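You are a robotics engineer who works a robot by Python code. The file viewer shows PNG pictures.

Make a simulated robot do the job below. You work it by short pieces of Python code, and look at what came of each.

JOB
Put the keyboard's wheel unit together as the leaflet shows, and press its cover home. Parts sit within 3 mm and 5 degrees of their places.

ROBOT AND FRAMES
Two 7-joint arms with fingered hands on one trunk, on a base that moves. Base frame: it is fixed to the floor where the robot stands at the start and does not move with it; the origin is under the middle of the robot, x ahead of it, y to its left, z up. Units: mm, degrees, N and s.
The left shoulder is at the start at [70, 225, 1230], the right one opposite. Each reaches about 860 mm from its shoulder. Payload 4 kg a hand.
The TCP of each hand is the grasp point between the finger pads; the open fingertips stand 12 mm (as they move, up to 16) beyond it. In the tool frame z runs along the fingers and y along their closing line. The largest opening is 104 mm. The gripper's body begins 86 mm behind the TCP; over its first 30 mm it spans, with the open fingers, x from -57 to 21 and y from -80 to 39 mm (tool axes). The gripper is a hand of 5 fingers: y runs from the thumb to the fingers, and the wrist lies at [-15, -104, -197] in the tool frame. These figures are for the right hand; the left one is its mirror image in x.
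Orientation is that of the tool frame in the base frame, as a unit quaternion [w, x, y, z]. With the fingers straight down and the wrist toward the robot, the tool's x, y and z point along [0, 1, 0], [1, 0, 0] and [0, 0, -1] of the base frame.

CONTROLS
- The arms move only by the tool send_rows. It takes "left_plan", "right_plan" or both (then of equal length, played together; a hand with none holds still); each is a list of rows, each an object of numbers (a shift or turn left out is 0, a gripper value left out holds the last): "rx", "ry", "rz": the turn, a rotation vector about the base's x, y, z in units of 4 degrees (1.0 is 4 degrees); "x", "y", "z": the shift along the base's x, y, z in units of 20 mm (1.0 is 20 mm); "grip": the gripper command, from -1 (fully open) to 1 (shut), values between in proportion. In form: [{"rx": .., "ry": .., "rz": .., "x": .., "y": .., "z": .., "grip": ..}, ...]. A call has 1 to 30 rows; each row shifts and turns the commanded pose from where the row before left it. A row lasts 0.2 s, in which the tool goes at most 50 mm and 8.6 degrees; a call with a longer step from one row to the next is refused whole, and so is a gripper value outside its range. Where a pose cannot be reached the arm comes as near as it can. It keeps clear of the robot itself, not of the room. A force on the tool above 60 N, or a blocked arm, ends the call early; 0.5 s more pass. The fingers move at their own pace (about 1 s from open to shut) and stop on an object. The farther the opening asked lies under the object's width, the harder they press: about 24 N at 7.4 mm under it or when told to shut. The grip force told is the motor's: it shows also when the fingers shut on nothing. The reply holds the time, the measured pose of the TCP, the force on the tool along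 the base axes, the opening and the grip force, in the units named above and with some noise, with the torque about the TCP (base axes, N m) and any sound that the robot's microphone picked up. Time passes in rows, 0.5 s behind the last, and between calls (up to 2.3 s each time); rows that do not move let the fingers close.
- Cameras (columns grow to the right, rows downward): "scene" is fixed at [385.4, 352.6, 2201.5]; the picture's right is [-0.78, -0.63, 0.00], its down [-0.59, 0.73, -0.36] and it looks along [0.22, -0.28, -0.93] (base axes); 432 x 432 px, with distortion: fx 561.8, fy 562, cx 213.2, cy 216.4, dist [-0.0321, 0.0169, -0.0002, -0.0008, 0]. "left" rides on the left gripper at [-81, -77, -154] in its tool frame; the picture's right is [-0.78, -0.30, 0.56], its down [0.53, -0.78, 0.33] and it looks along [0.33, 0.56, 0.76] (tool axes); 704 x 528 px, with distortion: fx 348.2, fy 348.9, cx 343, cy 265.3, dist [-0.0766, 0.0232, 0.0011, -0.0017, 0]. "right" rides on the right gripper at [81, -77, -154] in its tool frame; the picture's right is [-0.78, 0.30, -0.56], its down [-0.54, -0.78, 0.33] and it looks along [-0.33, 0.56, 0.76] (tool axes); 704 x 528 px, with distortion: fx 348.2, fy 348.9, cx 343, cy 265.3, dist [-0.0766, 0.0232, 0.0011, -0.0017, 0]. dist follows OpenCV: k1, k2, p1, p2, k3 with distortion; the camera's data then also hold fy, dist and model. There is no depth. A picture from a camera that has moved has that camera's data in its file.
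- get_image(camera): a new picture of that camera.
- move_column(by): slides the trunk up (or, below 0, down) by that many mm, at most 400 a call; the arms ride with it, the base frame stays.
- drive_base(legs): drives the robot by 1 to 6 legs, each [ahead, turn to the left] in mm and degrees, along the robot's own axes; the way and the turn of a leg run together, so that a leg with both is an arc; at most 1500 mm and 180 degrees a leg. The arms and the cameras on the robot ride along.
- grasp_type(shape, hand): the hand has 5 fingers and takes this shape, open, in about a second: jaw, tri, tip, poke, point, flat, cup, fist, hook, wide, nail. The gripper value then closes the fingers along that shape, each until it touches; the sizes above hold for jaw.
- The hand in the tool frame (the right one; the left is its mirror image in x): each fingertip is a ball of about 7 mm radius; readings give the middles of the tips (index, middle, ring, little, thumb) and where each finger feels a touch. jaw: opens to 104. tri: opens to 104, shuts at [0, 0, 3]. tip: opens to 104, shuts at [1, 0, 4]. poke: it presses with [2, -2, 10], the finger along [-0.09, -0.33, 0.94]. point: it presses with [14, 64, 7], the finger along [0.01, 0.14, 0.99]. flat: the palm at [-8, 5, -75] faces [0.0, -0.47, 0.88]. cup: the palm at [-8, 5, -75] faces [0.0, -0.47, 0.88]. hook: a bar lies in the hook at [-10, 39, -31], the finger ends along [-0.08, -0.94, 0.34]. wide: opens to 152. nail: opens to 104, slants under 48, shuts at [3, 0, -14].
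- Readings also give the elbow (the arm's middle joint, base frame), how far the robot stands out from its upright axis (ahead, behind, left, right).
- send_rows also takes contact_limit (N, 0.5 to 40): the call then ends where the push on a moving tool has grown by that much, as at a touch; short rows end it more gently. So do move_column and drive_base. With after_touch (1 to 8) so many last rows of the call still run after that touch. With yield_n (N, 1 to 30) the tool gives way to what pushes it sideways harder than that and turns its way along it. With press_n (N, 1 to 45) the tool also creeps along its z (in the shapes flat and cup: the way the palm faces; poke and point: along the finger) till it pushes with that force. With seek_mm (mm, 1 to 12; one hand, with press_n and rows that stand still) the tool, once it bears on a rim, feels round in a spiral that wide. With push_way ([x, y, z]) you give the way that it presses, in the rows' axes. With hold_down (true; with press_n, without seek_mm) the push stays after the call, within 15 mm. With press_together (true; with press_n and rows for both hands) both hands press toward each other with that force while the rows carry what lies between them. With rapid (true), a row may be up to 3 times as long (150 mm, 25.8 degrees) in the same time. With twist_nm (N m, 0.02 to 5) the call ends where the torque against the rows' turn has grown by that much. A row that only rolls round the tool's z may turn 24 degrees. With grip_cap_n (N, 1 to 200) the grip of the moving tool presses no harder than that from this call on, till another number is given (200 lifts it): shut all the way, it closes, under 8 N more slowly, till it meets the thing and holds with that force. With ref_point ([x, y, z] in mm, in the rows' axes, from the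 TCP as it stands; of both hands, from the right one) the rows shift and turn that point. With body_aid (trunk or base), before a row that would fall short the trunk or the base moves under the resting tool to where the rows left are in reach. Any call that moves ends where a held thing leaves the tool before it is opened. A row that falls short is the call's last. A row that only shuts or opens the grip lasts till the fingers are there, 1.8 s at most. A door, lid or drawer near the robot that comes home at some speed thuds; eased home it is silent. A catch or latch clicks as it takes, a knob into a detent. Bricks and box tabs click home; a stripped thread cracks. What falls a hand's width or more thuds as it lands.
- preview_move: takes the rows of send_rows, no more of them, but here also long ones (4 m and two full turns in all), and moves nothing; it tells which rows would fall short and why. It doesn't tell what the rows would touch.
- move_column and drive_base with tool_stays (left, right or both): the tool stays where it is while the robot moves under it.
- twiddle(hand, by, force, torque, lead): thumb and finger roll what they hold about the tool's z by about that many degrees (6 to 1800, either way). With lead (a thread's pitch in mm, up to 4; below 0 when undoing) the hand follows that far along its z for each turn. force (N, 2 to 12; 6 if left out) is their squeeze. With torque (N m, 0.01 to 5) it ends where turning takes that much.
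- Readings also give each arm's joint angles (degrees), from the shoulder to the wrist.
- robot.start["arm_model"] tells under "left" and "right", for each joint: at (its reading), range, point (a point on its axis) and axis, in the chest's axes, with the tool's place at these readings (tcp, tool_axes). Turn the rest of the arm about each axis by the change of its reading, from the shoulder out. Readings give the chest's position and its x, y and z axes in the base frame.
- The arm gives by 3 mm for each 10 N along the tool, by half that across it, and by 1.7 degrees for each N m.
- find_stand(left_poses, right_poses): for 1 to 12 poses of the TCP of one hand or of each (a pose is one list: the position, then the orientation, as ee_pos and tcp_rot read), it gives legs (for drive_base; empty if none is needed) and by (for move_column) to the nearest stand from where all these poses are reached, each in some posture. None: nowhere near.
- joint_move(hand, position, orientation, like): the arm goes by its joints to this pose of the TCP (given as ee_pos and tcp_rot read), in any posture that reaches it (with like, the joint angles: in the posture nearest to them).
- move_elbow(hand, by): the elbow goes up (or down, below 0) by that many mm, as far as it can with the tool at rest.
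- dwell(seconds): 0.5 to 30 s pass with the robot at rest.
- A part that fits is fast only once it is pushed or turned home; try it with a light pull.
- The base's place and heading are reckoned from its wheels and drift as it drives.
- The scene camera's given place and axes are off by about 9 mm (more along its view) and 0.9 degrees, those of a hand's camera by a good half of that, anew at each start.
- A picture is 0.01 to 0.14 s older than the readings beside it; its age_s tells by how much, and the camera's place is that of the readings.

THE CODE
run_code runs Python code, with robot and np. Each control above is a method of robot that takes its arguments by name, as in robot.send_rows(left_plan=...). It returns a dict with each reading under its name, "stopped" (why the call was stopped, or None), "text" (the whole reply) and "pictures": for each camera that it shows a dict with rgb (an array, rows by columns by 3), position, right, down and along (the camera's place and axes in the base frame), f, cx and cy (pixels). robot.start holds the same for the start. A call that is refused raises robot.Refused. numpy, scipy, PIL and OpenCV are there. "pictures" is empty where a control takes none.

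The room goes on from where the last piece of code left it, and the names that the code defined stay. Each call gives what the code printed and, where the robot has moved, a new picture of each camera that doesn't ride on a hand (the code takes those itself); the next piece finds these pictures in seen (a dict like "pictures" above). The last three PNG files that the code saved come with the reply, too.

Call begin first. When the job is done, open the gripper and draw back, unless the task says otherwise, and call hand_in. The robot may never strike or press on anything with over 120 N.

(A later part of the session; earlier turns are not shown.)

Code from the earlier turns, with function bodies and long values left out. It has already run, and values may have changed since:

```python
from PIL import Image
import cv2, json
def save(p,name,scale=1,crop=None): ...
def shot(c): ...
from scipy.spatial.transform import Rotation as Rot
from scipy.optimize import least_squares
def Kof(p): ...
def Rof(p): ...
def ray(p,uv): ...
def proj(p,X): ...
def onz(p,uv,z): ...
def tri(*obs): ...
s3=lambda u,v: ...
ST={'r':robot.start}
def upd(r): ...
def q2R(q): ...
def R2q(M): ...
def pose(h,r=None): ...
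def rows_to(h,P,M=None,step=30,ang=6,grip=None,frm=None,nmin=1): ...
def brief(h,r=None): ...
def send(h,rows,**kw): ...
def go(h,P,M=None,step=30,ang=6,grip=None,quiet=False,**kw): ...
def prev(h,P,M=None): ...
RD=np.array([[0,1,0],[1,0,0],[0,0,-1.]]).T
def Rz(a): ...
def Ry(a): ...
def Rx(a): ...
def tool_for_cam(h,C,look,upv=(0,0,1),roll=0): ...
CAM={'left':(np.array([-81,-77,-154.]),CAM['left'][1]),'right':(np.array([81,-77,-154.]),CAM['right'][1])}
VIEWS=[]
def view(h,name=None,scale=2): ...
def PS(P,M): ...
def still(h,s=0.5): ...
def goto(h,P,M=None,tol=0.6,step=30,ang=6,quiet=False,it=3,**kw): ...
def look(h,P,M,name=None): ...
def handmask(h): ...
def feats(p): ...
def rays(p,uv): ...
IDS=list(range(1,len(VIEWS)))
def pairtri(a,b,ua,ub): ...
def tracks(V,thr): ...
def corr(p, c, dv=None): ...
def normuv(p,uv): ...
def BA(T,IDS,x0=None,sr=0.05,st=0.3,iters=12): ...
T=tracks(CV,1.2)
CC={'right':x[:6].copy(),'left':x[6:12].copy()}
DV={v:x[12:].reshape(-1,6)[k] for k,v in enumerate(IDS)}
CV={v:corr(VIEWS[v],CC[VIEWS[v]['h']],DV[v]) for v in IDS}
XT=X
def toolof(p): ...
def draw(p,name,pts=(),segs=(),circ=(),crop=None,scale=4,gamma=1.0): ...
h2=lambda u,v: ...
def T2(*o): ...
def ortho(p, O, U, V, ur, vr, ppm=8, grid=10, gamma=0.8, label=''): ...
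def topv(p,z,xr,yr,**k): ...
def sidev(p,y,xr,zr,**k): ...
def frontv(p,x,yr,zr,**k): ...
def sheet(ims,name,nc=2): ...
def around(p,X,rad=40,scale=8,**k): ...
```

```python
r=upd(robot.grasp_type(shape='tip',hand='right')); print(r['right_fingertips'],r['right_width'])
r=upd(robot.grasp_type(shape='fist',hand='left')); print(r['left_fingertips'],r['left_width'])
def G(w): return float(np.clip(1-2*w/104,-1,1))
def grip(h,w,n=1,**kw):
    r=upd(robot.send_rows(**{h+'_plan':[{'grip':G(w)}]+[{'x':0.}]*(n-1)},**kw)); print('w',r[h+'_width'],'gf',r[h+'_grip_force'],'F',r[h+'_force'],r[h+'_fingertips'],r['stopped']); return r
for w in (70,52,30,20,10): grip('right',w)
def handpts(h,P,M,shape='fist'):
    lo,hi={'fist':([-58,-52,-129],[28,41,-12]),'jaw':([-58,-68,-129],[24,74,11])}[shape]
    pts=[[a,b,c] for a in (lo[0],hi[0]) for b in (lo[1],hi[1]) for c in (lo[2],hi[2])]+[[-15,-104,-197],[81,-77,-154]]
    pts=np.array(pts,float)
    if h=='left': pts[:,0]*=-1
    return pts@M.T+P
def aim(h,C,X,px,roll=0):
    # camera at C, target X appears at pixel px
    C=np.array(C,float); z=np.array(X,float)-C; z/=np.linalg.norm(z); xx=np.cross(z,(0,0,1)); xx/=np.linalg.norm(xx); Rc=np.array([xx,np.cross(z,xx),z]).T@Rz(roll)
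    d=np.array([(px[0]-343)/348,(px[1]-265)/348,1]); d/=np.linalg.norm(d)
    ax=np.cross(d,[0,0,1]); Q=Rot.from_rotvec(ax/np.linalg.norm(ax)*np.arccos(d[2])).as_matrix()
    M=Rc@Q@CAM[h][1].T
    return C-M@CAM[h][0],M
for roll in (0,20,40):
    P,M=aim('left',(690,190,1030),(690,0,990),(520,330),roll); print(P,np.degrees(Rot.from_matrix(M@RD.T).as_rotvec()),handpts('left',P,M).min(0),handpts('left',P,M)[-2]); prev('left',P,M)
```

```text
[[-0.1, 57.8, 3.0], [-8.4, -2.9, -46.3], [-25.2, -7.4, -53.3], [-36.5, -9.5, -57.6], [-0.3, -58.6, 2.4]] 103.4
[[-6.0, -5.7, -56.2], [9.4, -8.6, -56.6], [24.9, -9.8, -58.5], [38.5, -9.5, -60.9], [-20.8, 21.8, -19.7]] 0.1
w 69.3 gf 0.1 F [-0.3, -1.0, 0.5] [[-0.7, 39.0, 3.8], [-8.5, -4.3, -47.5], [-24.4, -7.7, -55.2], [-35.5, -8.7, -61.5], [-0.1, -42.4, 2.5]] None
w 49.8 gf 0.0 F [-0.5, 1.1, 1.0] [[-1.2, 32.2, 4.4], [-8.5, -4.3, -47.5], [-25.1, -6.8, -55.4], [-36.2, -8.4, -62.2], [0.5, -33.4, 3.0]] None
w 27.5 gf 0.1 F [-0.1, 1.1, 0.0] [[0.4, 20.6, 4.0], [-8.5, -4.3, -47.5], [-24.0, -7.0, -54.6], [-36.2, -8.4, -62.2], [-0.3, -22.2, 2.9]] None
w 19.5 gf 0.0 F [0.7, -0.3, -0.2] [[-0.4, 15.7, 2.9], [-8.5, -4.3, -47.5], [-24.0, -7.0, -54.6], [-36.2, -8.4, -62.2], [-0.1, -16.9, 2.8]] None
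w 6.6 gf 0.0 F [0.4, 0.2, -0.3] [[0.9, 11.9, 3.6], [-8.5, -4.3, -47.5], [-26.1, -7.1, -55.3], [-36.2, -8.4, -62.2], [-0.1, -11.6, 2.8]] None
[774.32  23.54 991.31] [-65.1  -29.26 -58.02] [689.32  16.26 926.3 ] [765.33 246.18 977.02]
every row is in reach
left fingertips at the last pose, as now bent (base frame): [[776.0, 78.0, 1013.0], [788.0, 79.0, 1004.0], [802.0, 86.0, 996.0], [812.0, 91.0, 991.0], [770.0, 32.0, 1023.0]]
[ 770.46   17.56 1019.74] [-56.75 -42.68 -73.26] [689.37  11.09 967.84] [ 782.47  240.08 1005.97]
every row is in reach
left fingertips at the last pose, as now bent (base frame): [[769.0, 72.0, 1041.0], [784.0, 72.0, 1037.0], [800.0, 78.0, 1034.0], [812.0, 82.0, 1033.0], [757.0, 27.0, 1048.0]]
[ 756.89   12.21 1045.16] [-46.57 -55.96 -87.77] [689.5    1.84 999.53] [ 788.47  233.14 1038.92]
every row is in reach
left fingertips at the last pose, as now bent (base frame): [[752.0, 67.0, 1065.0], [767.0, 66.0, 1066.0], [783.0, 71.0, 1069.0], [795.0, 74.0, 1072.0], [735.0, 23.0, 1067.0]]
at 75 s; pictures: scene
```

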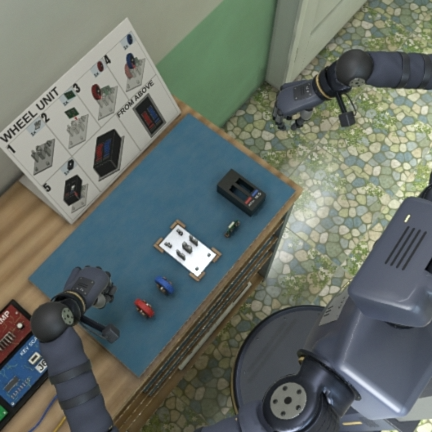

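```python
P,M=aim('left',(690,270,1040),(690,20,1010),(520,330),25); print(P,handpts('left',P,M).min(0),handpts('left',P,M)[-2])
go('left',P,M)
print(ST['r']['left_joint angles'],ST['r']['left_elbow'])
go('right',[680,0,1000],RD); still('right')
def cview(h,name=None,scale=2):
    p=view(h,name,scale); q=corr(p,CC[h]); return q
vl=cview('left','a.png')
P,M=pose('right'); print(P)
i1=sidev(vl,0,(600,760),(980,1120),ppm=6)
grip('right',56); still('right'); vl=cview('left')
i2=sidev(vl,0,(600,760),(980,1120),ppm=6)
sheet([i1],'b.png',1); sheet([i2],'c.png',1)
```

```text
[ 767.93   96.5  1051.81] [ 689.39   92.39 1001.7 ] [ 785.07  316.8  1019.79]
left t 77.5 pos [ 766.    94.9 1050.7] rv [-58.37 -49.69 -75.53] F [-0.5, -0.4, 0.1] T [0.0, 0.03, 0.0] w 0.1 gf 0.1 stop None
[35.8, 26.5, -23.8, 71.3, 140.8, -76.8, -80.3] [479.5, 366.3, 993.2]
right t 79.9 pos [ 682.4   -1.2 1000.8] rv [-0.08  0.24  0.32] F [-0.3, -0.1, 0.6] T [-0.01, 0.04, -0.01] w 6.6 gf 0.1 stop None
view 24 [ 689.8  270.7 1040.8]
[ 682.1   -1.6 1000.3]
w 53.8 gf 0.1 F [-0.4, 0.1, -0.4] [[-0.5, 34.6, 4.1], [-8.5, -4.3, -47.5], [-24.0, -7.0, -55.4], [-35.7, -7.6, -61.0], [0.6, -35.3, 3.1]] None
view 25 [ 689.8  270.5 1041. ]
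at 82 s; pictures: scene, a.png, b.png, c.png
```

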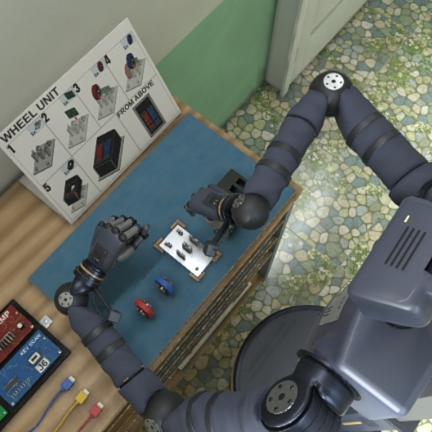

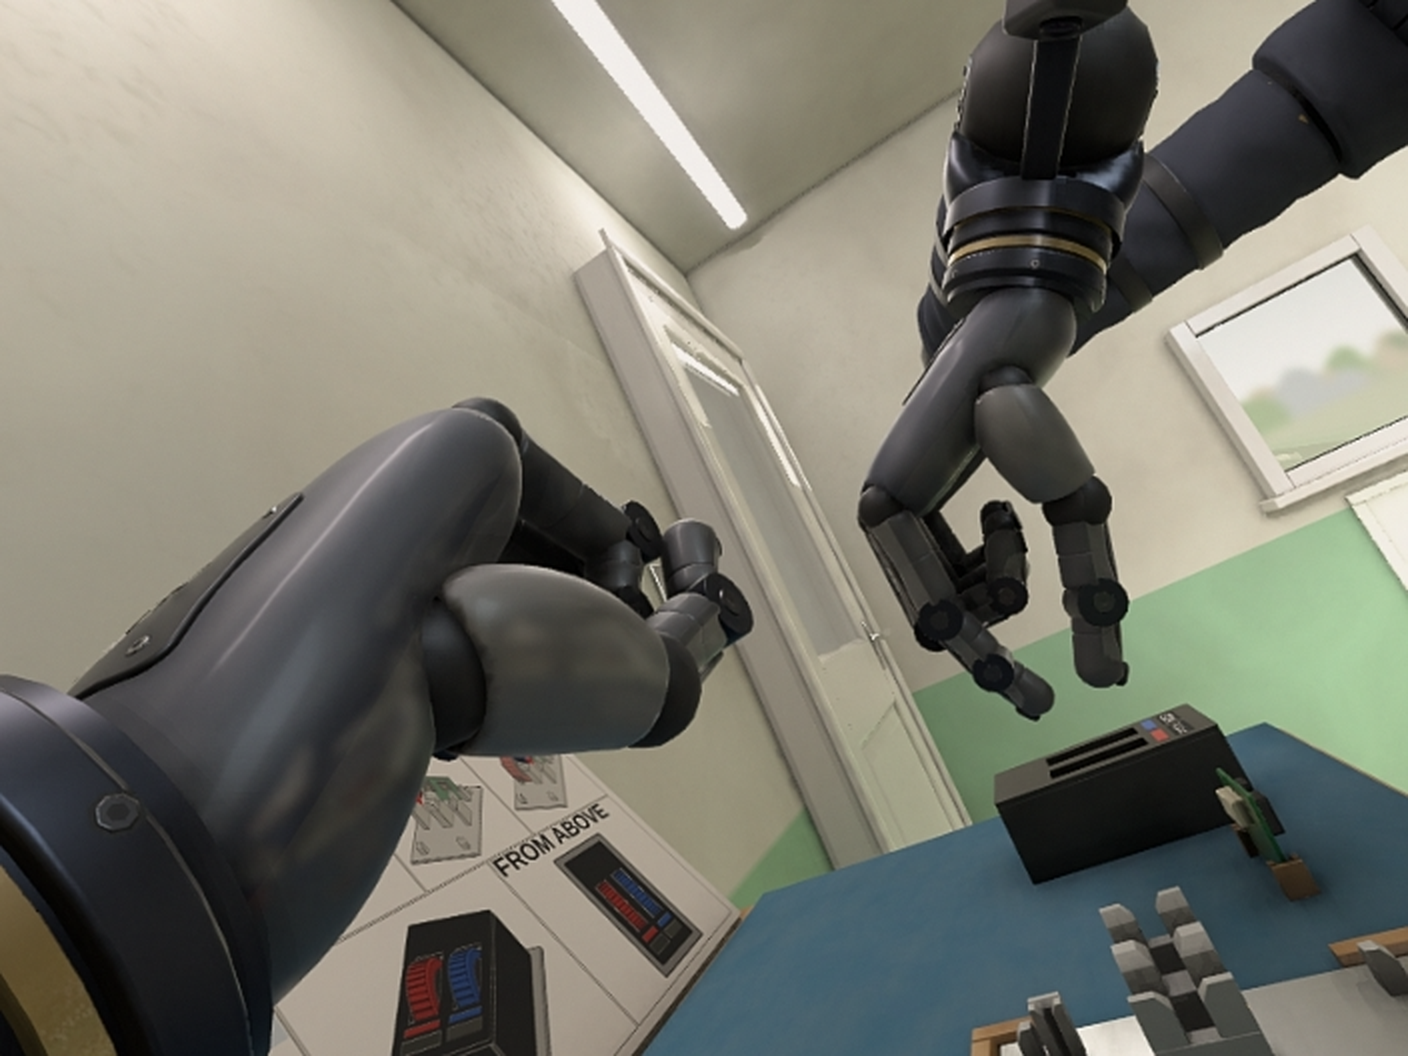

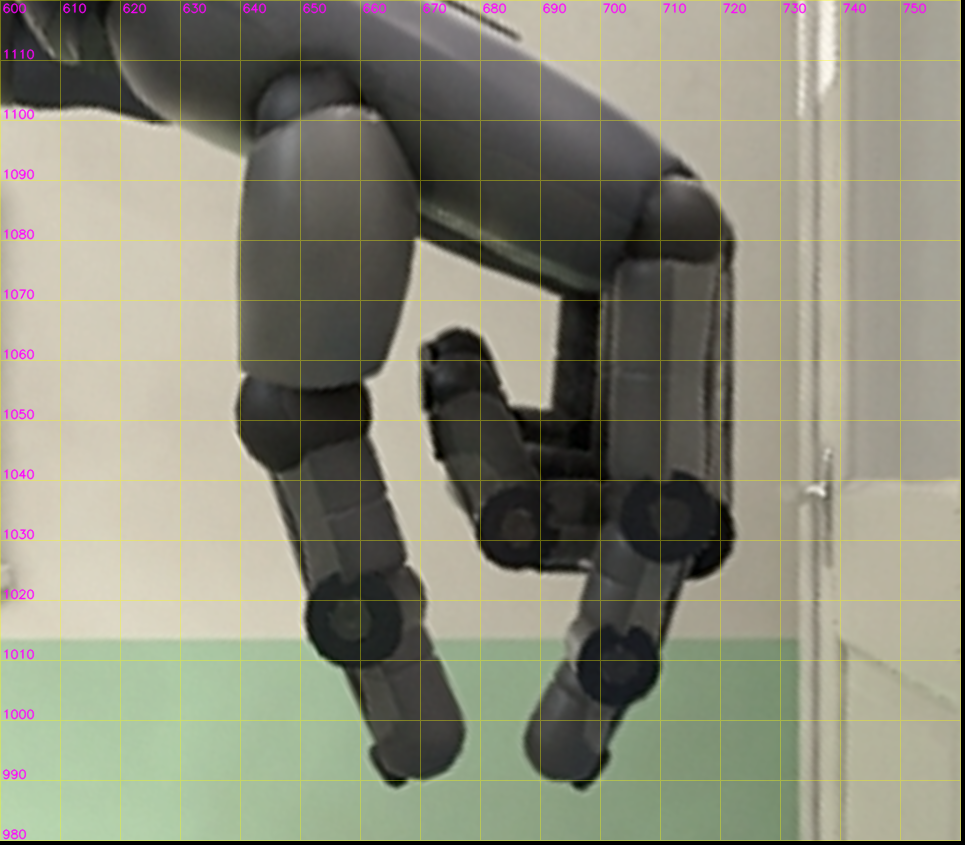

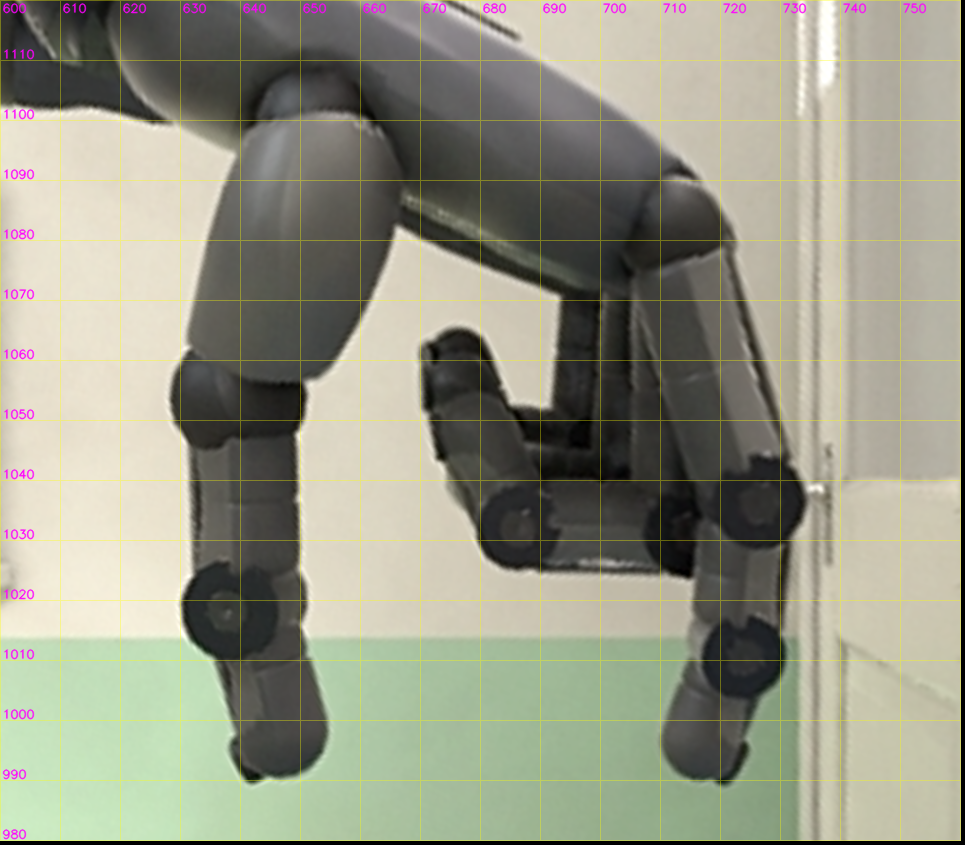

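```python
from scipy.spatial import cKDTree
MAPX=[];MAPD=[];MAPI=[]
k0=0
trees={v:cKDTree(VIEWS[v]['kp']) for v in IDS}
for k,t in enumerate(T):
    errs=[np.linalg.norm(proj(CV[x[0]],XT[k])[0]-x[1:]) for x in t]
    ds=np.array([(XT[k]-CV[x[0]]['position'])/np.linalg.norm(XT[k]-CV[x[0]]['position']) for x in t])
    ang=np.degrees(np.arccos(np.clip((ds@ds.T).min(),-1,1)))
    if max(errs)>0.7 or ang<8: continue
    MAPX.append(XT[k])
    for x_ in t:
        for j in trees[x_[0]].query_ball_point(x_[1:],0.02):
            MAPD.append(VIEWS[x_[0]]['des'][j]); MAPI.append(len(MAPX)-1)
MAPX=np.array(MAPX);MAPD=np.array(MAPD);MAPI=np.array(MAPI); print(MAPX.shape,MAPD.shape)
def localize(p,verbose=True):
    feats(p); q=corr(p,CC[p['h']])
    c=(MAPX-q['position'])@Rof(q); vis=(c[:,2]>50)&(np.abs(c[:,0]/c[:,2])<1.3)&(np.abs(c[:,1]/c[:,2])<1.0)
    U=proj(q,MAPX); tr=cKDTree(p['kp']); A=[];B=[]
    for k in np.where(vis)[0]:
        js=tr.query_ball_point(U[k],5)
        if not js: continue
        s=(MAPD[MAPI==k]@p['des'][js].T).max(0); j=np.argmax(s)
        if s[j]>0.92: A.append(MAPX[k]); B.append(p['kp'][js[j]])
    A=np.array(A);B=np.array(B)
    if len(A)<8: print('few matches',len(A)); q['tool']=toolof(p); return q
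    w=np.ones(len(A)); dv=np.zeros(6)
    f=lambda dv:proj(corr(p,CC[p['h']],dv),A)-B
    for s in (2,1,0.5,0.4,0.4):
        en=np.linalg.norm(f(dv),axis=1); w=1/(1+(en/s)**2)
        sol=least_squares(lambda d:np.r_[(f(d)*w[:,None]).ravel()/0.25,d/np.array([.07]*3+[.7]*3)],dv,diff_step=None,x_scale=1.0); dv=sol.x
    en=np.linalg.norm(f(dv),axis=1); sd=np.sqrt(np.diag(np.linalg.inv(sol.jac.T@sol.jac)))
    q=corr(p,CC[p['h']],dv); q['tool']=toolof(corr(p,np.zeros(6),dv)); q['dv']=dv
    if verbose: print('  loc n',len(A),'inl',(en<0.7).sum(),'dv',dv,'sd',sd[3:],'| TCP',q['tool'][0],'rv',np.degrees(Rot.from_matrix(q['tool'][1]@RD.T).as_rotvec()))
    return q
def lview(h,name=None,scale=2):
    return localize(view(h,name,scale))
def rel(h,d=(0,0,0),rv=(0,0,0),step=10,ang=4,quiet=False,grip=None,**kw):
    d=np.array(d,float);rv=np.array(rv,float); n=int(max(1,np.ceil(np.linalg.norm(d)/step),np.ceil(np.linalg.norm(rv)/ang)))
    row=dict(x=d[0]/20/n,y=d[1]/20/n,z=d[2]/20/n,rx=rv[0]/4/n,ry=rv[1]/4/n,rz=rv[2]/4/n); row={k:float(v) for k,v in row.items()}
    if grip is not None: row['grip']=float(grip)
    r=send(h,[dict(row) for _ in range(n)],**kw)
    if not quiet: brief(h,r)
    return r
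grip('right',24)
go('right',[642,-58,985],RD); still('right'); v=lview('right')
for d in ((0,0,-10),(2,0,0),(0,2,0),(-2,-2,0),(0,0,-10)):
    rel('right',d); still('right'); v=lview('right')
save(v,'a.png',2)
```

```text
(1287, 3) (7925, 128)
w 23.3 gf 0.0 F [0.1, 0.3, 0.0] [[0.1, 18.6, 3.6], [-8.5, -4.3, -47.5], [-24.7, -7.0, -55.5], [-35.5, -7.9, -62.2], [0.0, -19.5, 3.2]] None
right t 84.5 pos [640.  -56.2 986.1] rv [ 0.    0.16 -0.08] F [-0.7, -0.9, -0.7] T [-0.03, 0.01, 0.0] w 24.3 gf 0.1 stop None
view 26 [ 564.6   26.9 1139.9]
  loc n 293 inl 248 dv [-0.1   0.11  0.05 -0.65 -0.64  0.41] sd [0.08 0.13 0.22] | TCP [640.28 -55.26 985.98] rv [ 0.02  0.18 -0.01]
right t 85.5 pos [639.8 -55.  977.4] rv [ 0.    0.16 -0.08] F [1.0, 0.2, 0.1] T [0.01, -0.02, 0.0] w 24.3 gf 0.0 stop None
view 27 [ 563.1   26.3 1131. ]
  loc n 273 inl 243 dv [-0.04  0.08  0.06  0.65 -0.6  -0.65] sd [0.08 0.13 0.22] | TCP [639.96 -55.79 975.95] rv [0.02 0.23 0.  ]
right t 86.4 pos [643.  -57.3 976.1] rv [ 0.    0.16 -0.08] F [-0.5, 0.1, 0.7] T [-0.02, 0.01, 0.01] w 24.3 gf 0.0 stop None
view 28 [ 565.5   25.1 1129.8]
  loc n 279 inl 236 dv [-0.02  0.05 -0.03  0.36 -0.39  0.32] sd [0.08 0.12 0.19] | TCP [642.09 -56.79 975.72] rv [ 0.02  0.22 -0.  ]
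right t 87.6 pos [642.6 -54.4 974.8] rv [ 0.    0.16 -0.16] F [0.4, 0.1, 0.6] T [0.02, 0.01, 0.02] w 24.3 gf 0.1 stop None
view 29 [ 565.8   28.6 1128.5]
  loc n 272 inl 227 dv [ 0.01  0.02  0.04 -0.04 -0.57  1.09] sd [0.08 0.13 0.22] | TCP [642.01 -53.6  975.28] rv [-0.01  0.2  -0.03]
right t 88.6 pos [641.7 -56.  975.8] rv [ 0.    0.16 -0.08] F [0.4, 0.0, 0.3] T [0.0, 0.01, 0.03] w 24.3 gf 0.0 stop None
view 30 [ 565.1   25.3 1128.6]
  loc n 273 inl 244 dv [ 0.08  0.04 -0.   -0.52  0.24  0.94] sd [0.09 0.15 0.27] | TCP [640.87 -55.99 975.2 ] rv [ 0.01  0.19 -0.01]
right t 89.8 pos [639.4 -56.9 966.5] rv [ 0.    0.16 -0.08] F [0.3, -0.8, 0.5] T [0.01, -0.02, 0.03] w 24.3 gf 0.0 stop None
view 31 [ 563.7   26.6 1120.3]
  loc n 243 inl 213 dv [ 0.02  0.03  0.1  -0.2  -0.81  0.94] sd [0.08 0.13 0.2 ] | TCP [639.68 -55.84 966.9 ] rv [-0.01  0.22 -0.04]
at 90 s; pictures: scene, a.png
```

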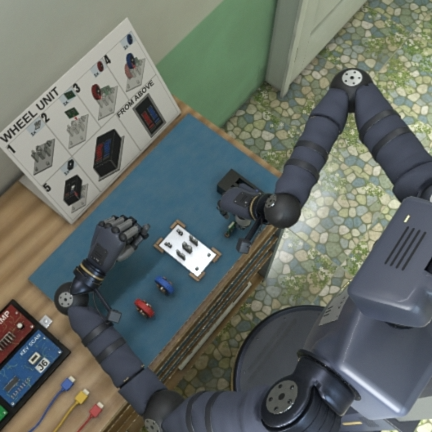

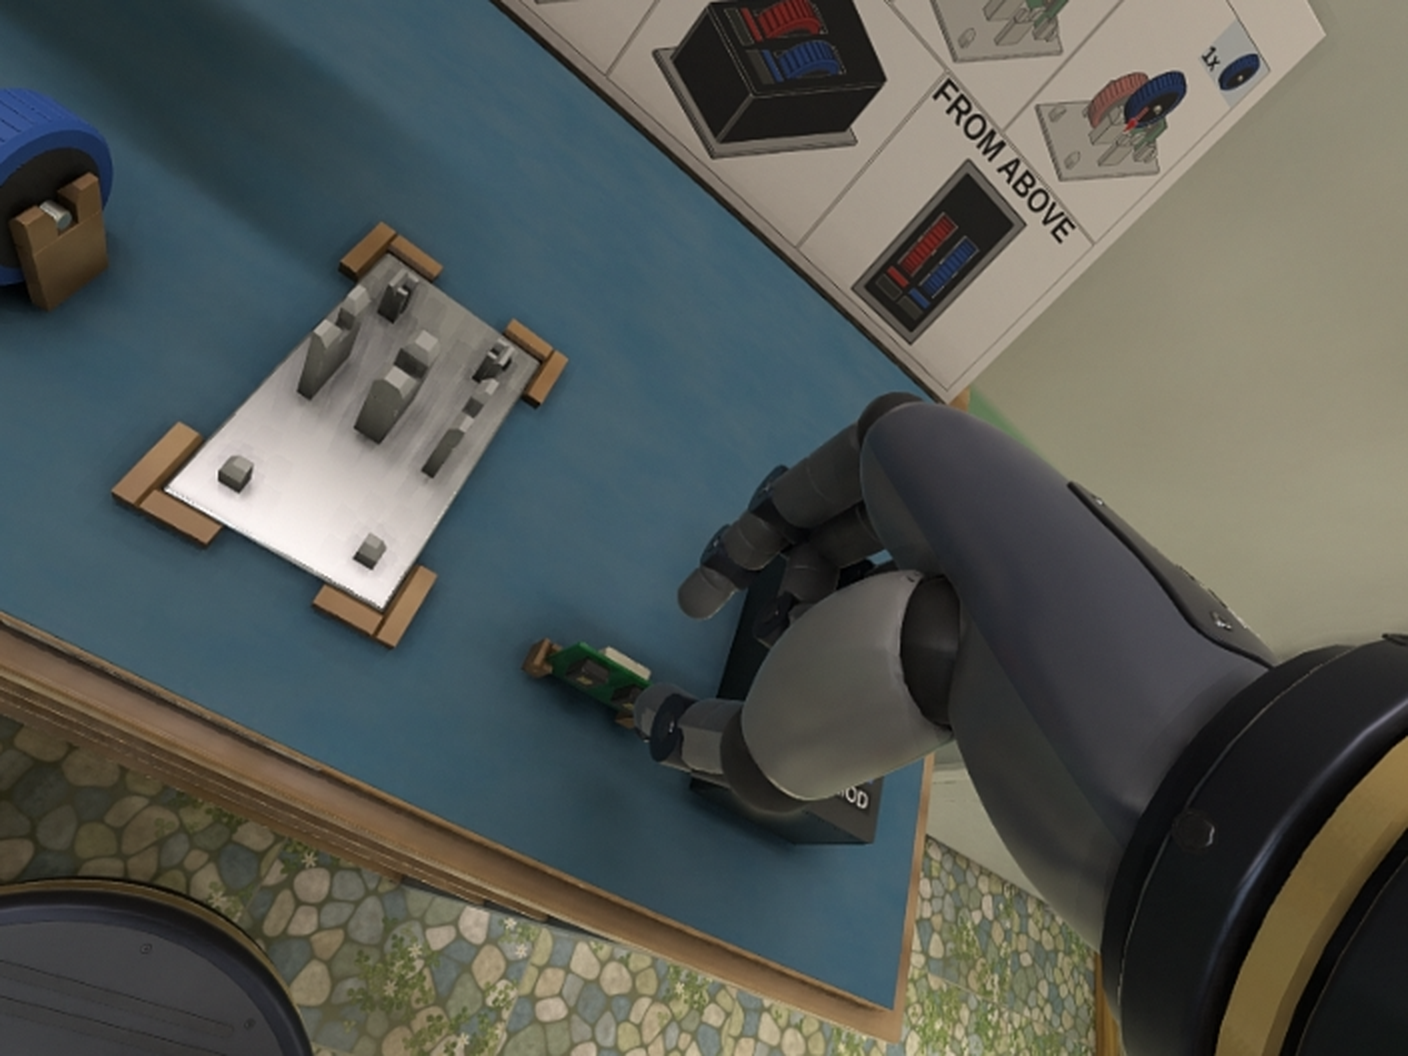

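```python
CMD={'right':[np.array([640.15,-55.9,965.85]),Ry(0.2)@RD],'left':list(pose('left'))}
def mv(h,P,M=None,step=25,ang=6,quiet=False,grip=None,**kw):
    if M is None: M=CMD[h][1]
    rows=rows_to(h,P,M,step,ang,grip,frm=CMD[h])
    r=send(h,rows,**kw)
    CMD[h]=[np.array(P,float),M]
    if r['stopped']:
        brief(h,r); print(r['text'].split('\n')[:2]); CMD[h]=list(pose(h,r)); return r
    e=np.linalg.norm(pose(h,r)[0]-P)
    if not quiet or e>3: brief(h,r)
    if e>3: print('  OFF by',e)
    return r
def sync(h,v,a=0.6):
    P,M=v['tool']; d=P-CMD[h][0]; rv=Rot.from_matrix(M@CMD[h][1].T).as_rotvec()
    print('  sync',d,np.degrees(rv))
    CMD[h]=[CMD[h][0]+a*d,Rot.from_rotvec(a*rv).as_matrix()@CMD[h][1]]
# left observer in the plane of the board
P,M=aim('left',(650,215,1035),(641,-58,925),(540,330),35); print(P,handpts('left',P,M).min(0),handpts('left',P,M)[-2]); prev('left',P,M)
r=upd(robot.move_elbow(hand='left',by=100)); print(r['left_elbow'],r['left_joint angles'],r['stopped'])
```

```text
[ 721.88   39.31 1018.19] [649.47  23.17 979.8 ] [ 747.85  259.65 1043.22]
every row is in reach
left fingertips at the last pose, as now bent (base frame): [[718.0, 91.0, 1046.0], [733.0, 90.0, 1045.0], [749.0, 96.0, 1048.0], [761.0, 99.0, 1050.0], [702.0, 46.0, 1042.0]]
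[486.9, 413.7, 1038.4] [44.1, 36.7, -46.1, 71.4, 161.5, -70.4, -91.9] None
at 91 s; pictures: scene
```

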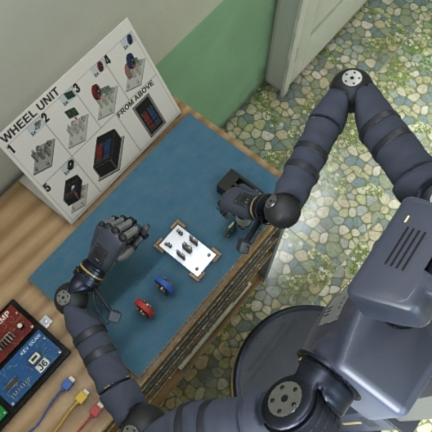

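```python
P,M=aim('left',(645,230,1035),(641,-58,925),(540,330),30); print(P,handpts('left',P,M).min(0))
mv('left',P,M)
print(ST['r']['left_elbow'])
mv('right',[642.3,-58.2,945],Rz(-0.4)@RD,step=10); still('right')
v=lview('right'); sync('right',v); vl=lview('left','a.png')
sheet([sidev(vl,-58,(600,690),(885,990),ppm=7),around(v,(642,-58,930),rad=60,scale=6,gamma=0.7)],'b.png',2)
```

```text
[ 724.23   57.87 1014.82] [644.44  45.27 977.34]
left t 92.3 pos [ 723.8   59.5 1014.3] rv [-44.66 -44.29 -81.32] F [-0.9, 0.8, -0.9] T [0.0, 0.05, 0.0] w 95.9 gf 0.1 stop None
[457.9, 418.3, 1018.2]
right t 93.3 pos [643.2 -59.4 942.9] rv [ 0.32 -0.16 -0.49] F [1.2, -0.4, -0.4] T [-0.01, 0.02, -0.02] w 24.3 gf 0.1 stop None
view 32 [ 567.3   22.6 1098.4]
  loc n 234 inl 194 dv [ 0.05  0.04 -0.03 -0.83  0.4   0.37] sd [0.08 0.13 0.16] | TCP [642.96 -58.5  944.51] rv [ 0.28 -0.15 -0.52]
  sync [ 0.66 -0.3  -0.49] [ 0.28 -0.15 -0.12]
view 33 [ 643.   230.5 1034.4]
  loc n 52 inl 32 dv [ 0.03  0.04  0.03 -0.27 -0.06  0.21] sd [0.28 0.29 0.29] | TCP [ 723.65   59.05 1014.83] rv [-44.79 -44.33 -81.36]
at 94 s; pictures: scene, a.png, b.png
```

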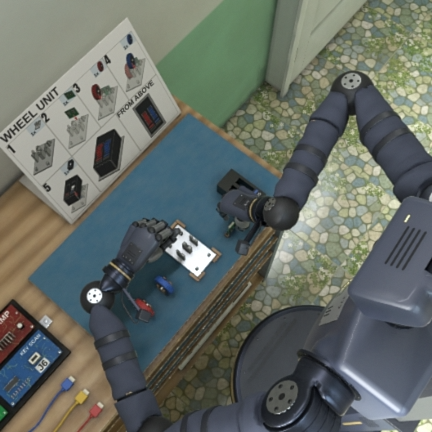

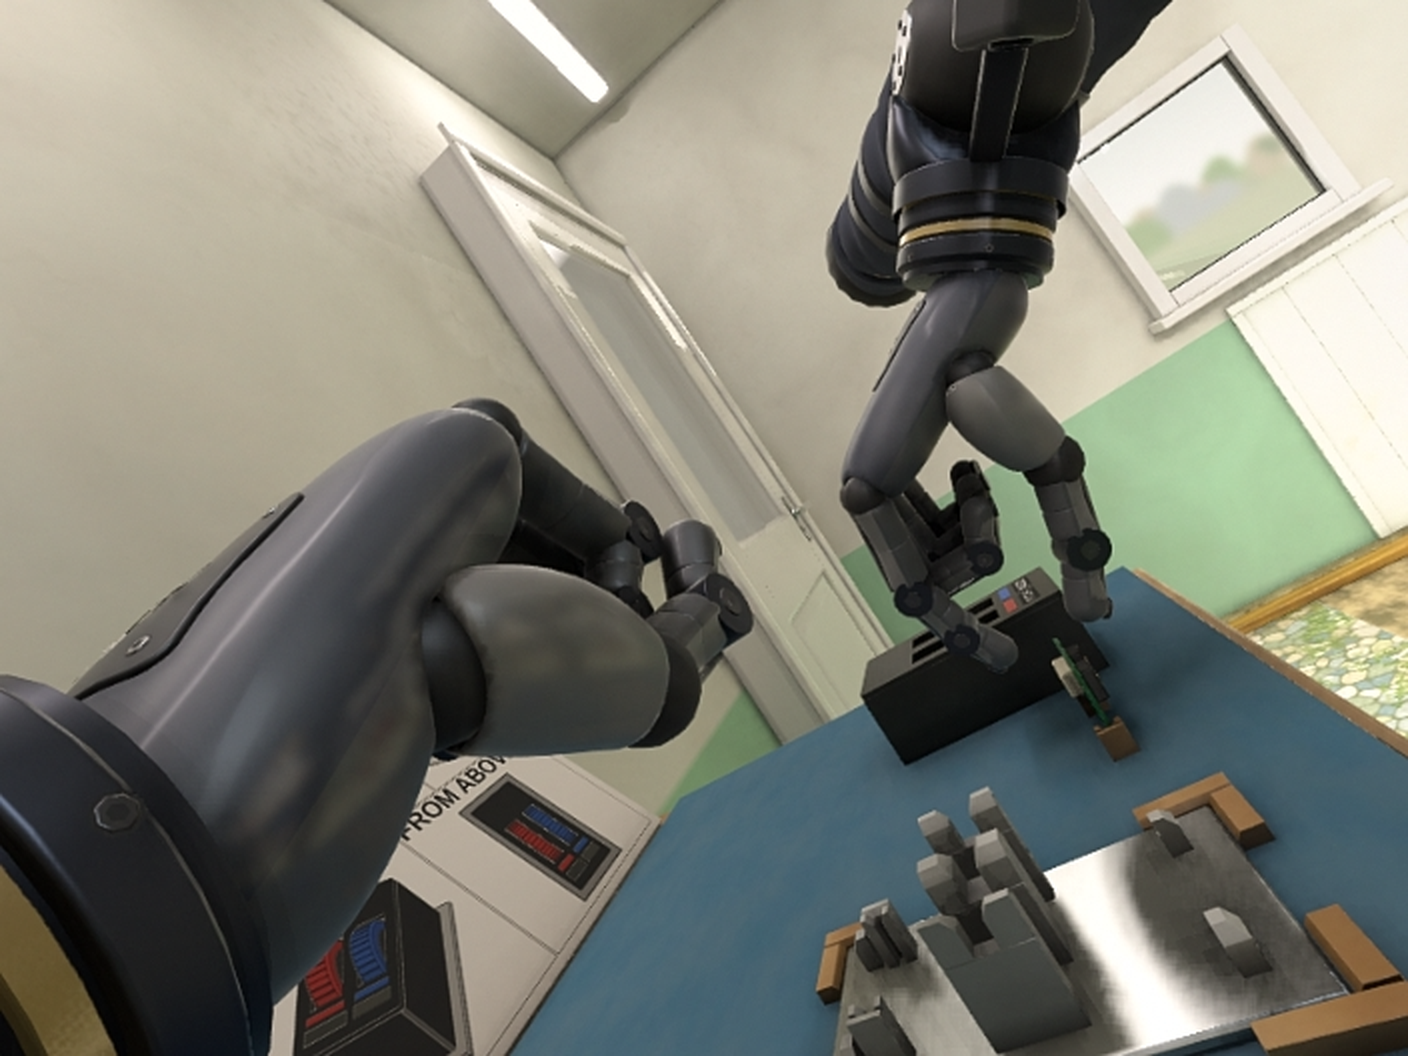

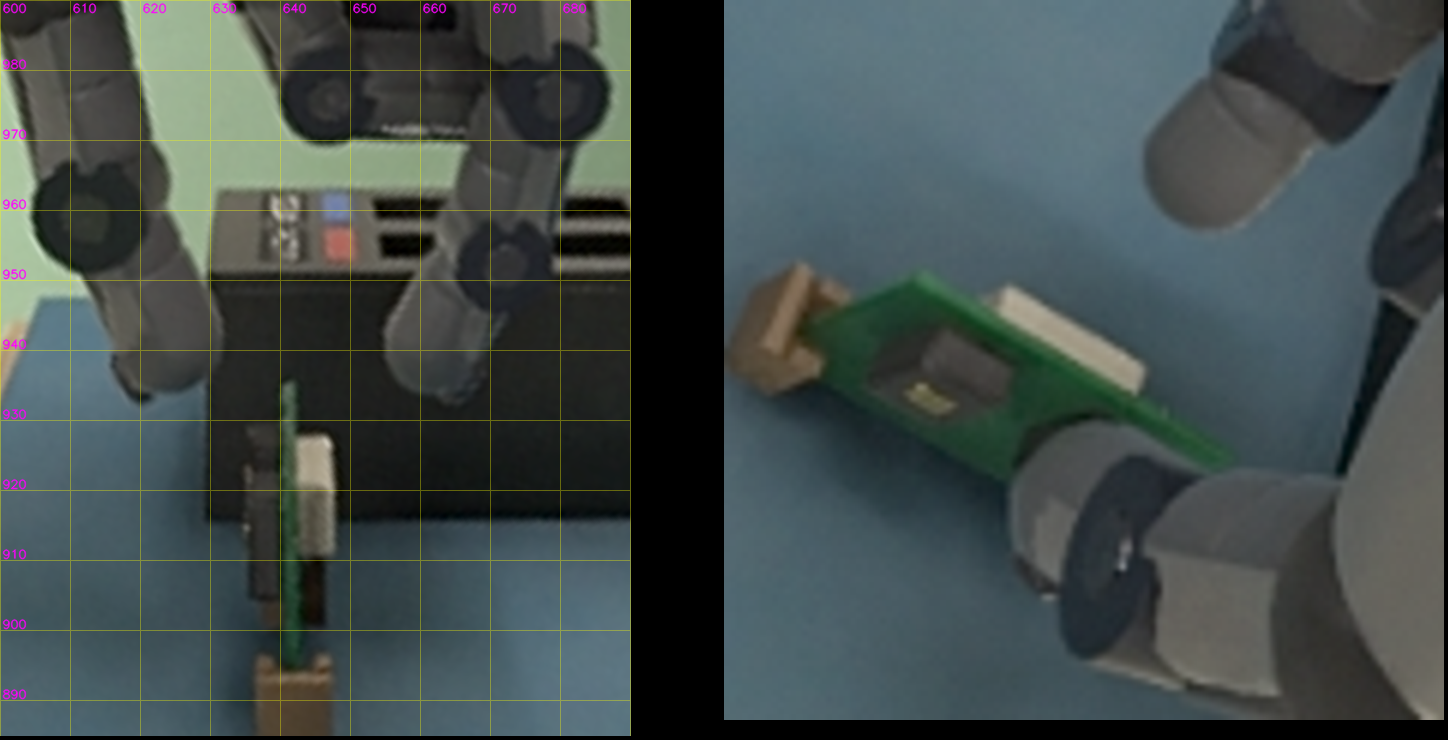

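```python
mv('right',[642.2,-58.2,923.6],Rz(-0.4)@RD,step=5,contact_limit=4); still('right')
v=lview('right'); sync('right',v)
grip('right',17)
vl=lview('left')
sheet([sidev(vl,-58,(600,690),(885,990),ppm=7),around(v,(642,-58,915),rad=60,scale=6,gamma=0.7)],'b.png',2)
```

```text
right t 95.2 pos [642.8 -58.6 924.7] rv [ 0.32 -0.16 -0.49] F [0.5, -1.0, -0.4] T [0.02, -0.02, 0.01] w 24.3 gf 0.1 stop None
view 34 [ 566.2   22.6 1078.7]
  loc n 210 inl 176 dv [-0.04 -0.05  0.02 -0.27  0.47  0.38] sd [0.08 0.14 0.15] | TCP [642.45 -58.35 924.79] rv [ 0.3  -0.15 -0.51]
  sync [ 0.25 -0.15  1.19] [ 0.3  -0.15 -0.11]
w 16.2 gf 0.1 F [-0.4, -0.9, 0.0] [[0.4, 13.6, 3.5], [-7.9, -4.0, -46.4], [-24.7, -7.0, -55.5], [-35.5, -7.9, -62.2], [-0.1, -15.3, 3.0]] None
view 35 [ 643.   230.6 1034.4]
  loc n 52 inl 29 dv [ 0.05  0.   -0.02  0.18  0.12 -0.03] sd [0.33 0.33 0.35] | TCP [ 723.96   59.26 1014.6 ] rv [-44.78 -44.34 -81.42]
at 97 s; pictures: scene, b.png
```

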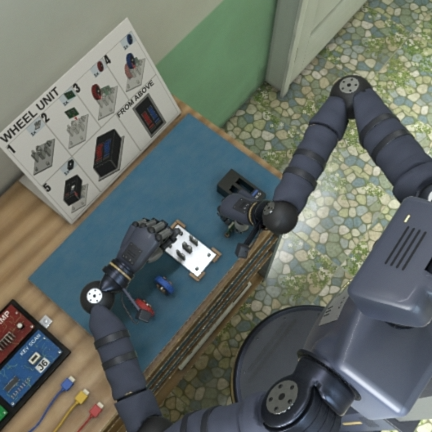

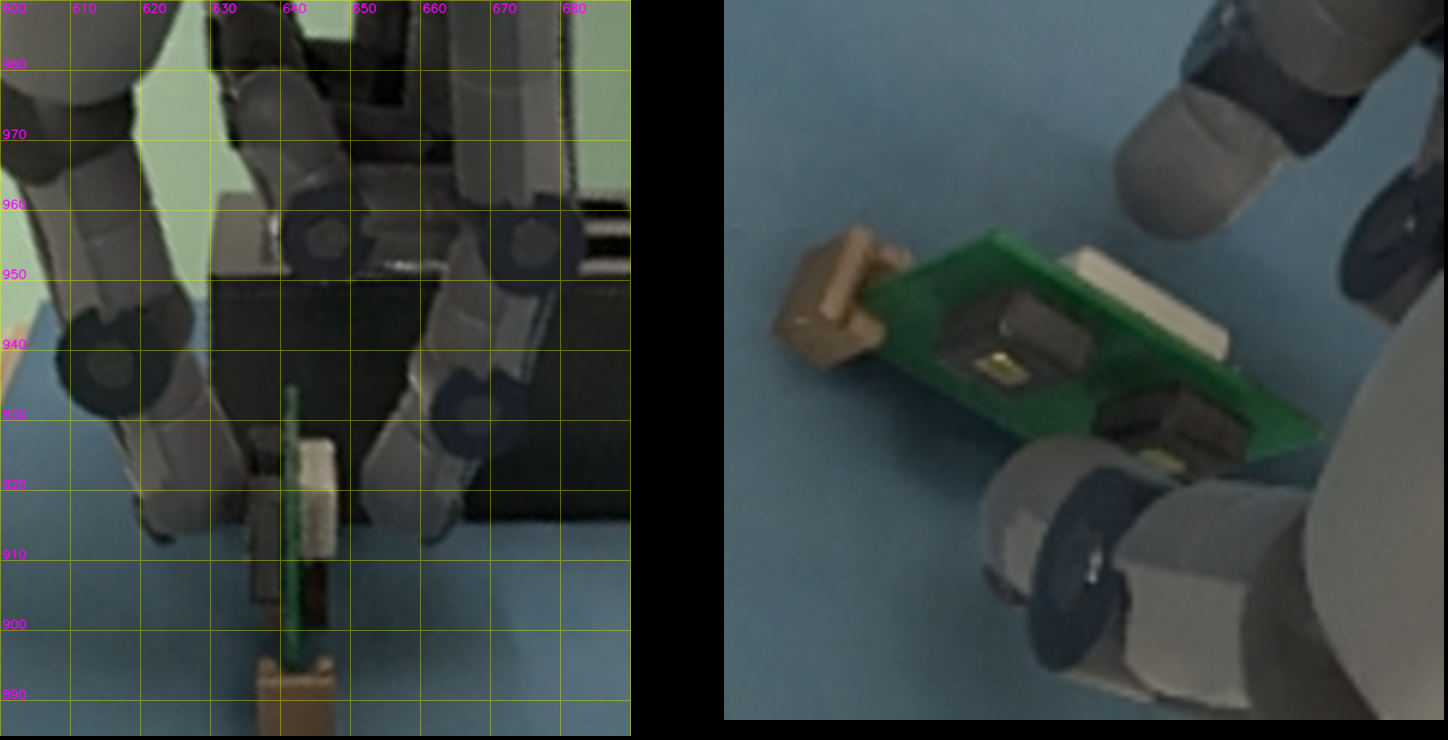

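```python
mv('right',CMD['right'][0]+[-0.2,0,-1.0]); 
r=grip('right',0,n=4,grip_cap_n=6); print(r['text'])
v=lview('right'); vl=lview('left')
sheet([sidev(vl,-58,(600,690),(885,990),ppm=7),around(v,(642,-58,915),rad=60,scale=6,gamma=0.7)],'b.png',2)
```

```text
right t 97.5 pos [642.2 -60.3 922.7] rv [ 0.32 -0.16 -0.49] F [0.2, 0.2, 0.4] T [0.03, 0.01, -0.01] w 17.2 gf 0.0 stop None
w 0.6 gf 3.3 F [-0.1, -0.2, 0.6] [[0.8, 9.3, 4.5], [-7.3, -4.0, -54.1], [-24.6, -7.6, -60.6], [-35.8, -7.0, -66.9], [0.2, -10.0, 3.1]] None
time_s: 99.0
left_ee_pos: [724.8, 59.6, 1015.3]
left_tcp_rot: [0.479, 0.878, 0.004, -0.001]
left_force: [0.8, 0.6, 0.0]
left_mean force: [0.08, 0.04, 0.11]
left_wrist_torque: [-0.02, -0.02, 0.02]
left_width: 95.9
left_grip_force: 0.1
left_shape: fist
left_fingertips: [[-6.2, -4.7, -57.5], [8.8, -7.2, -57.7], [24.8, -9.2, -63.1], [36.9, -9.7, -67.8], [-19.1, 17.8, -19.2]]
left_joint angles: [36.1, 37.8, -40.7, 87.1, 141.6, -60.8, -85.9]
left_elbow: [460.5, 416.6, 1019.8]
right_ee_pos: [642.5, -60.2, 922.2]
right_tcp_rot: [-0.001, 0.71, 0.704, 0.003]
right_force: [-0.1, -0.2, 0.6]
right_mean force: [0.32, 0.07, 0.18]
right_wrist_torque: [0.02, -0.03, 0.01]
right_width: 0.6
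right_grip_force: 3.3
right_shape: tip
right_fingertips: [[0.8, 9.3, 4.5], [-7.3, -4.0, -54.1], [-24.6, -7.6, -60.6], [-35.8, -7.0, -66.9], [0.2, -10.0, 3.1]]
right_touch: [[0.2, 4.2, 4.5], -, -, -, [0.6, -5.8, 2.1]]
right_joint angles: [77.7, 31.6, -101.0, 130.1, 34.2, -91.6, 103.1]
right_elbow: [575.5, -379.3, 1162.4]
right joints allow a turn about the tool's z of: [70.0, -70.0]
trunk travel left (down, up): [-721.0, 219.0]
robot x, y, heading: [217.2, -2.1, 0.5]
stands out: [566.0, 270.0, 498.0, 448.0]
chest position: [220.6, 1.2, 1225.9]
chest axes: [[1.0, 0.0049, -0.0002], [-0.0049, 1.0, -0.0001], [0.0002, 0.0001, 1.0]]
view 36 [ 566.2   21.8 1078. ]
  loc n 218 inl 192 dv [ 0.02  0.06  0.03 -0.45  0.96 -0.42] sd [0.08 0.14 0.11] | TCP [642.25 -58.71 923.31] rv [ 0.29 -0.16 -0.53]
view 37 [ 643.1  230.6 1034.4]
  loc n 54 inl 32 dv [ 0.05 -0.   -0.01  0.05  0.03  0.  ] sd [0.43 0.33 0.38] | TCP [ 723.97   59.19 1014.6 ] rv [-44.77 -44.33 -81.42]
at 99 s; pictures: scene, b.png
```

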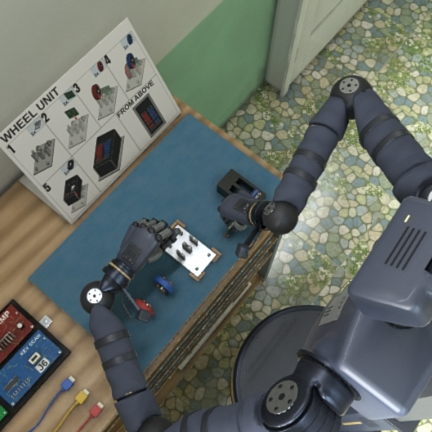

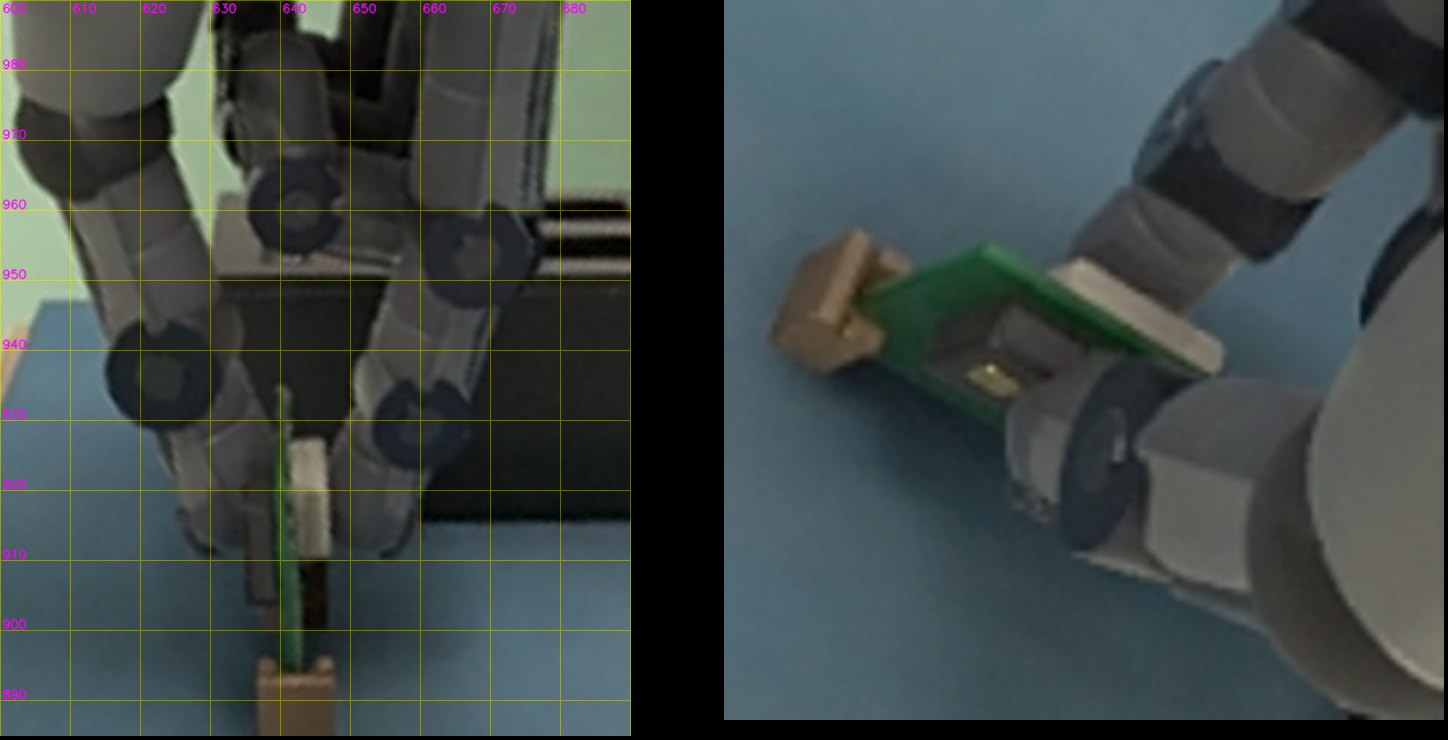

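```python
r=grip('right',0,n=4,grip_cap_n=12); print(r.get('right_touch'),r['right_mean force'])
mv('right',CMD['right'][0]+[0,0,8],step=2,contact_limit=6)
mv('right',CMD['right'][0]+[0,0,22],step=4,contact_limit=6); r=still('right'); print(r.get('right_touch'),r['right_fingertips'])
v=lview('right'); sync('right',v); vl=lview('left')
sheet([sidev(vl,-58,(600,690),(895,1000),ppm=7),around(v,(642,-58,940),rad=60,scale=6,gamma=0.7)],'b.png',2)
```

```text
w 3.4 gf 5.3 F [0.8, -0.7, 0.2] [[0.3, 9.6, 3.9], [-8.4, -2.8, -56.5], [-24.7, -5.5, -63.9], [-37.0, -6.2, -68.4], [-0.5, -8.6, 2.8]] None
[[1.7, 3.7, 4.3], None, None, None, [0.4, -5.0, 1.2]] [0.25, -0.13, 0.05]
right t 101.1 pos [642.7 -58.7 930.7] rv [ 0.32 -0.16 -0.49] F [0.4, -0.5, 0.4] T [-0.03, -0.03, -0.03] w 3.2 gf 5.3 stop None
    right_touch: [[0.7, 3.1, 5.9], -, -, -, [0.3, -5.4, 4.1]]
right t 102.7 pos [642.3 -56.4 948.9] rv [ 0.    0.16 -0.65] F [0.5, 0.0, 0.0] T [0.02, -0.01, 0.0] w 0.0 gf 6.9 stop stopped in row 6 (right hand): the held thing left the tool; the commanded pose is now the measured one
['time_s: 102.7', 'left_ee_pos: [724.8, 59.7, 1015.3]']
None [[6.4, 1.1, 2.6], [-8.1, -4.6, -52.9], [-25.2, -7.1, -60.4], [-36.2, -8.3, -66.8], [-0.9, -1.9, 1.4]]
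view 38 [ 565.    23.1 1101.3]
  loc n 244 inl 200 dv [-0.05 -0.01 -0.04  1.22  1.    0.97] sd [0.08 0.13 0.16] | TCP [641.86 -58.28 948.05] rv [-0.02  0.13 -0.58]
  sync [-0.44 -1.88 -0.85] [-0.02 -0.03  0.07]
view 39 [ 643.   230.6 1034.3]
  loc n 58 inl 32 dv [ 0.05  0.01  0.03 -0.44 -0.04  0.22] sd [0.21 0.27 0.25] | TCP [ 723.5    59.17 1014.73] rv [-44.76 -44.34 -81.37]
at 103 s; pictures: scene, b.png
```

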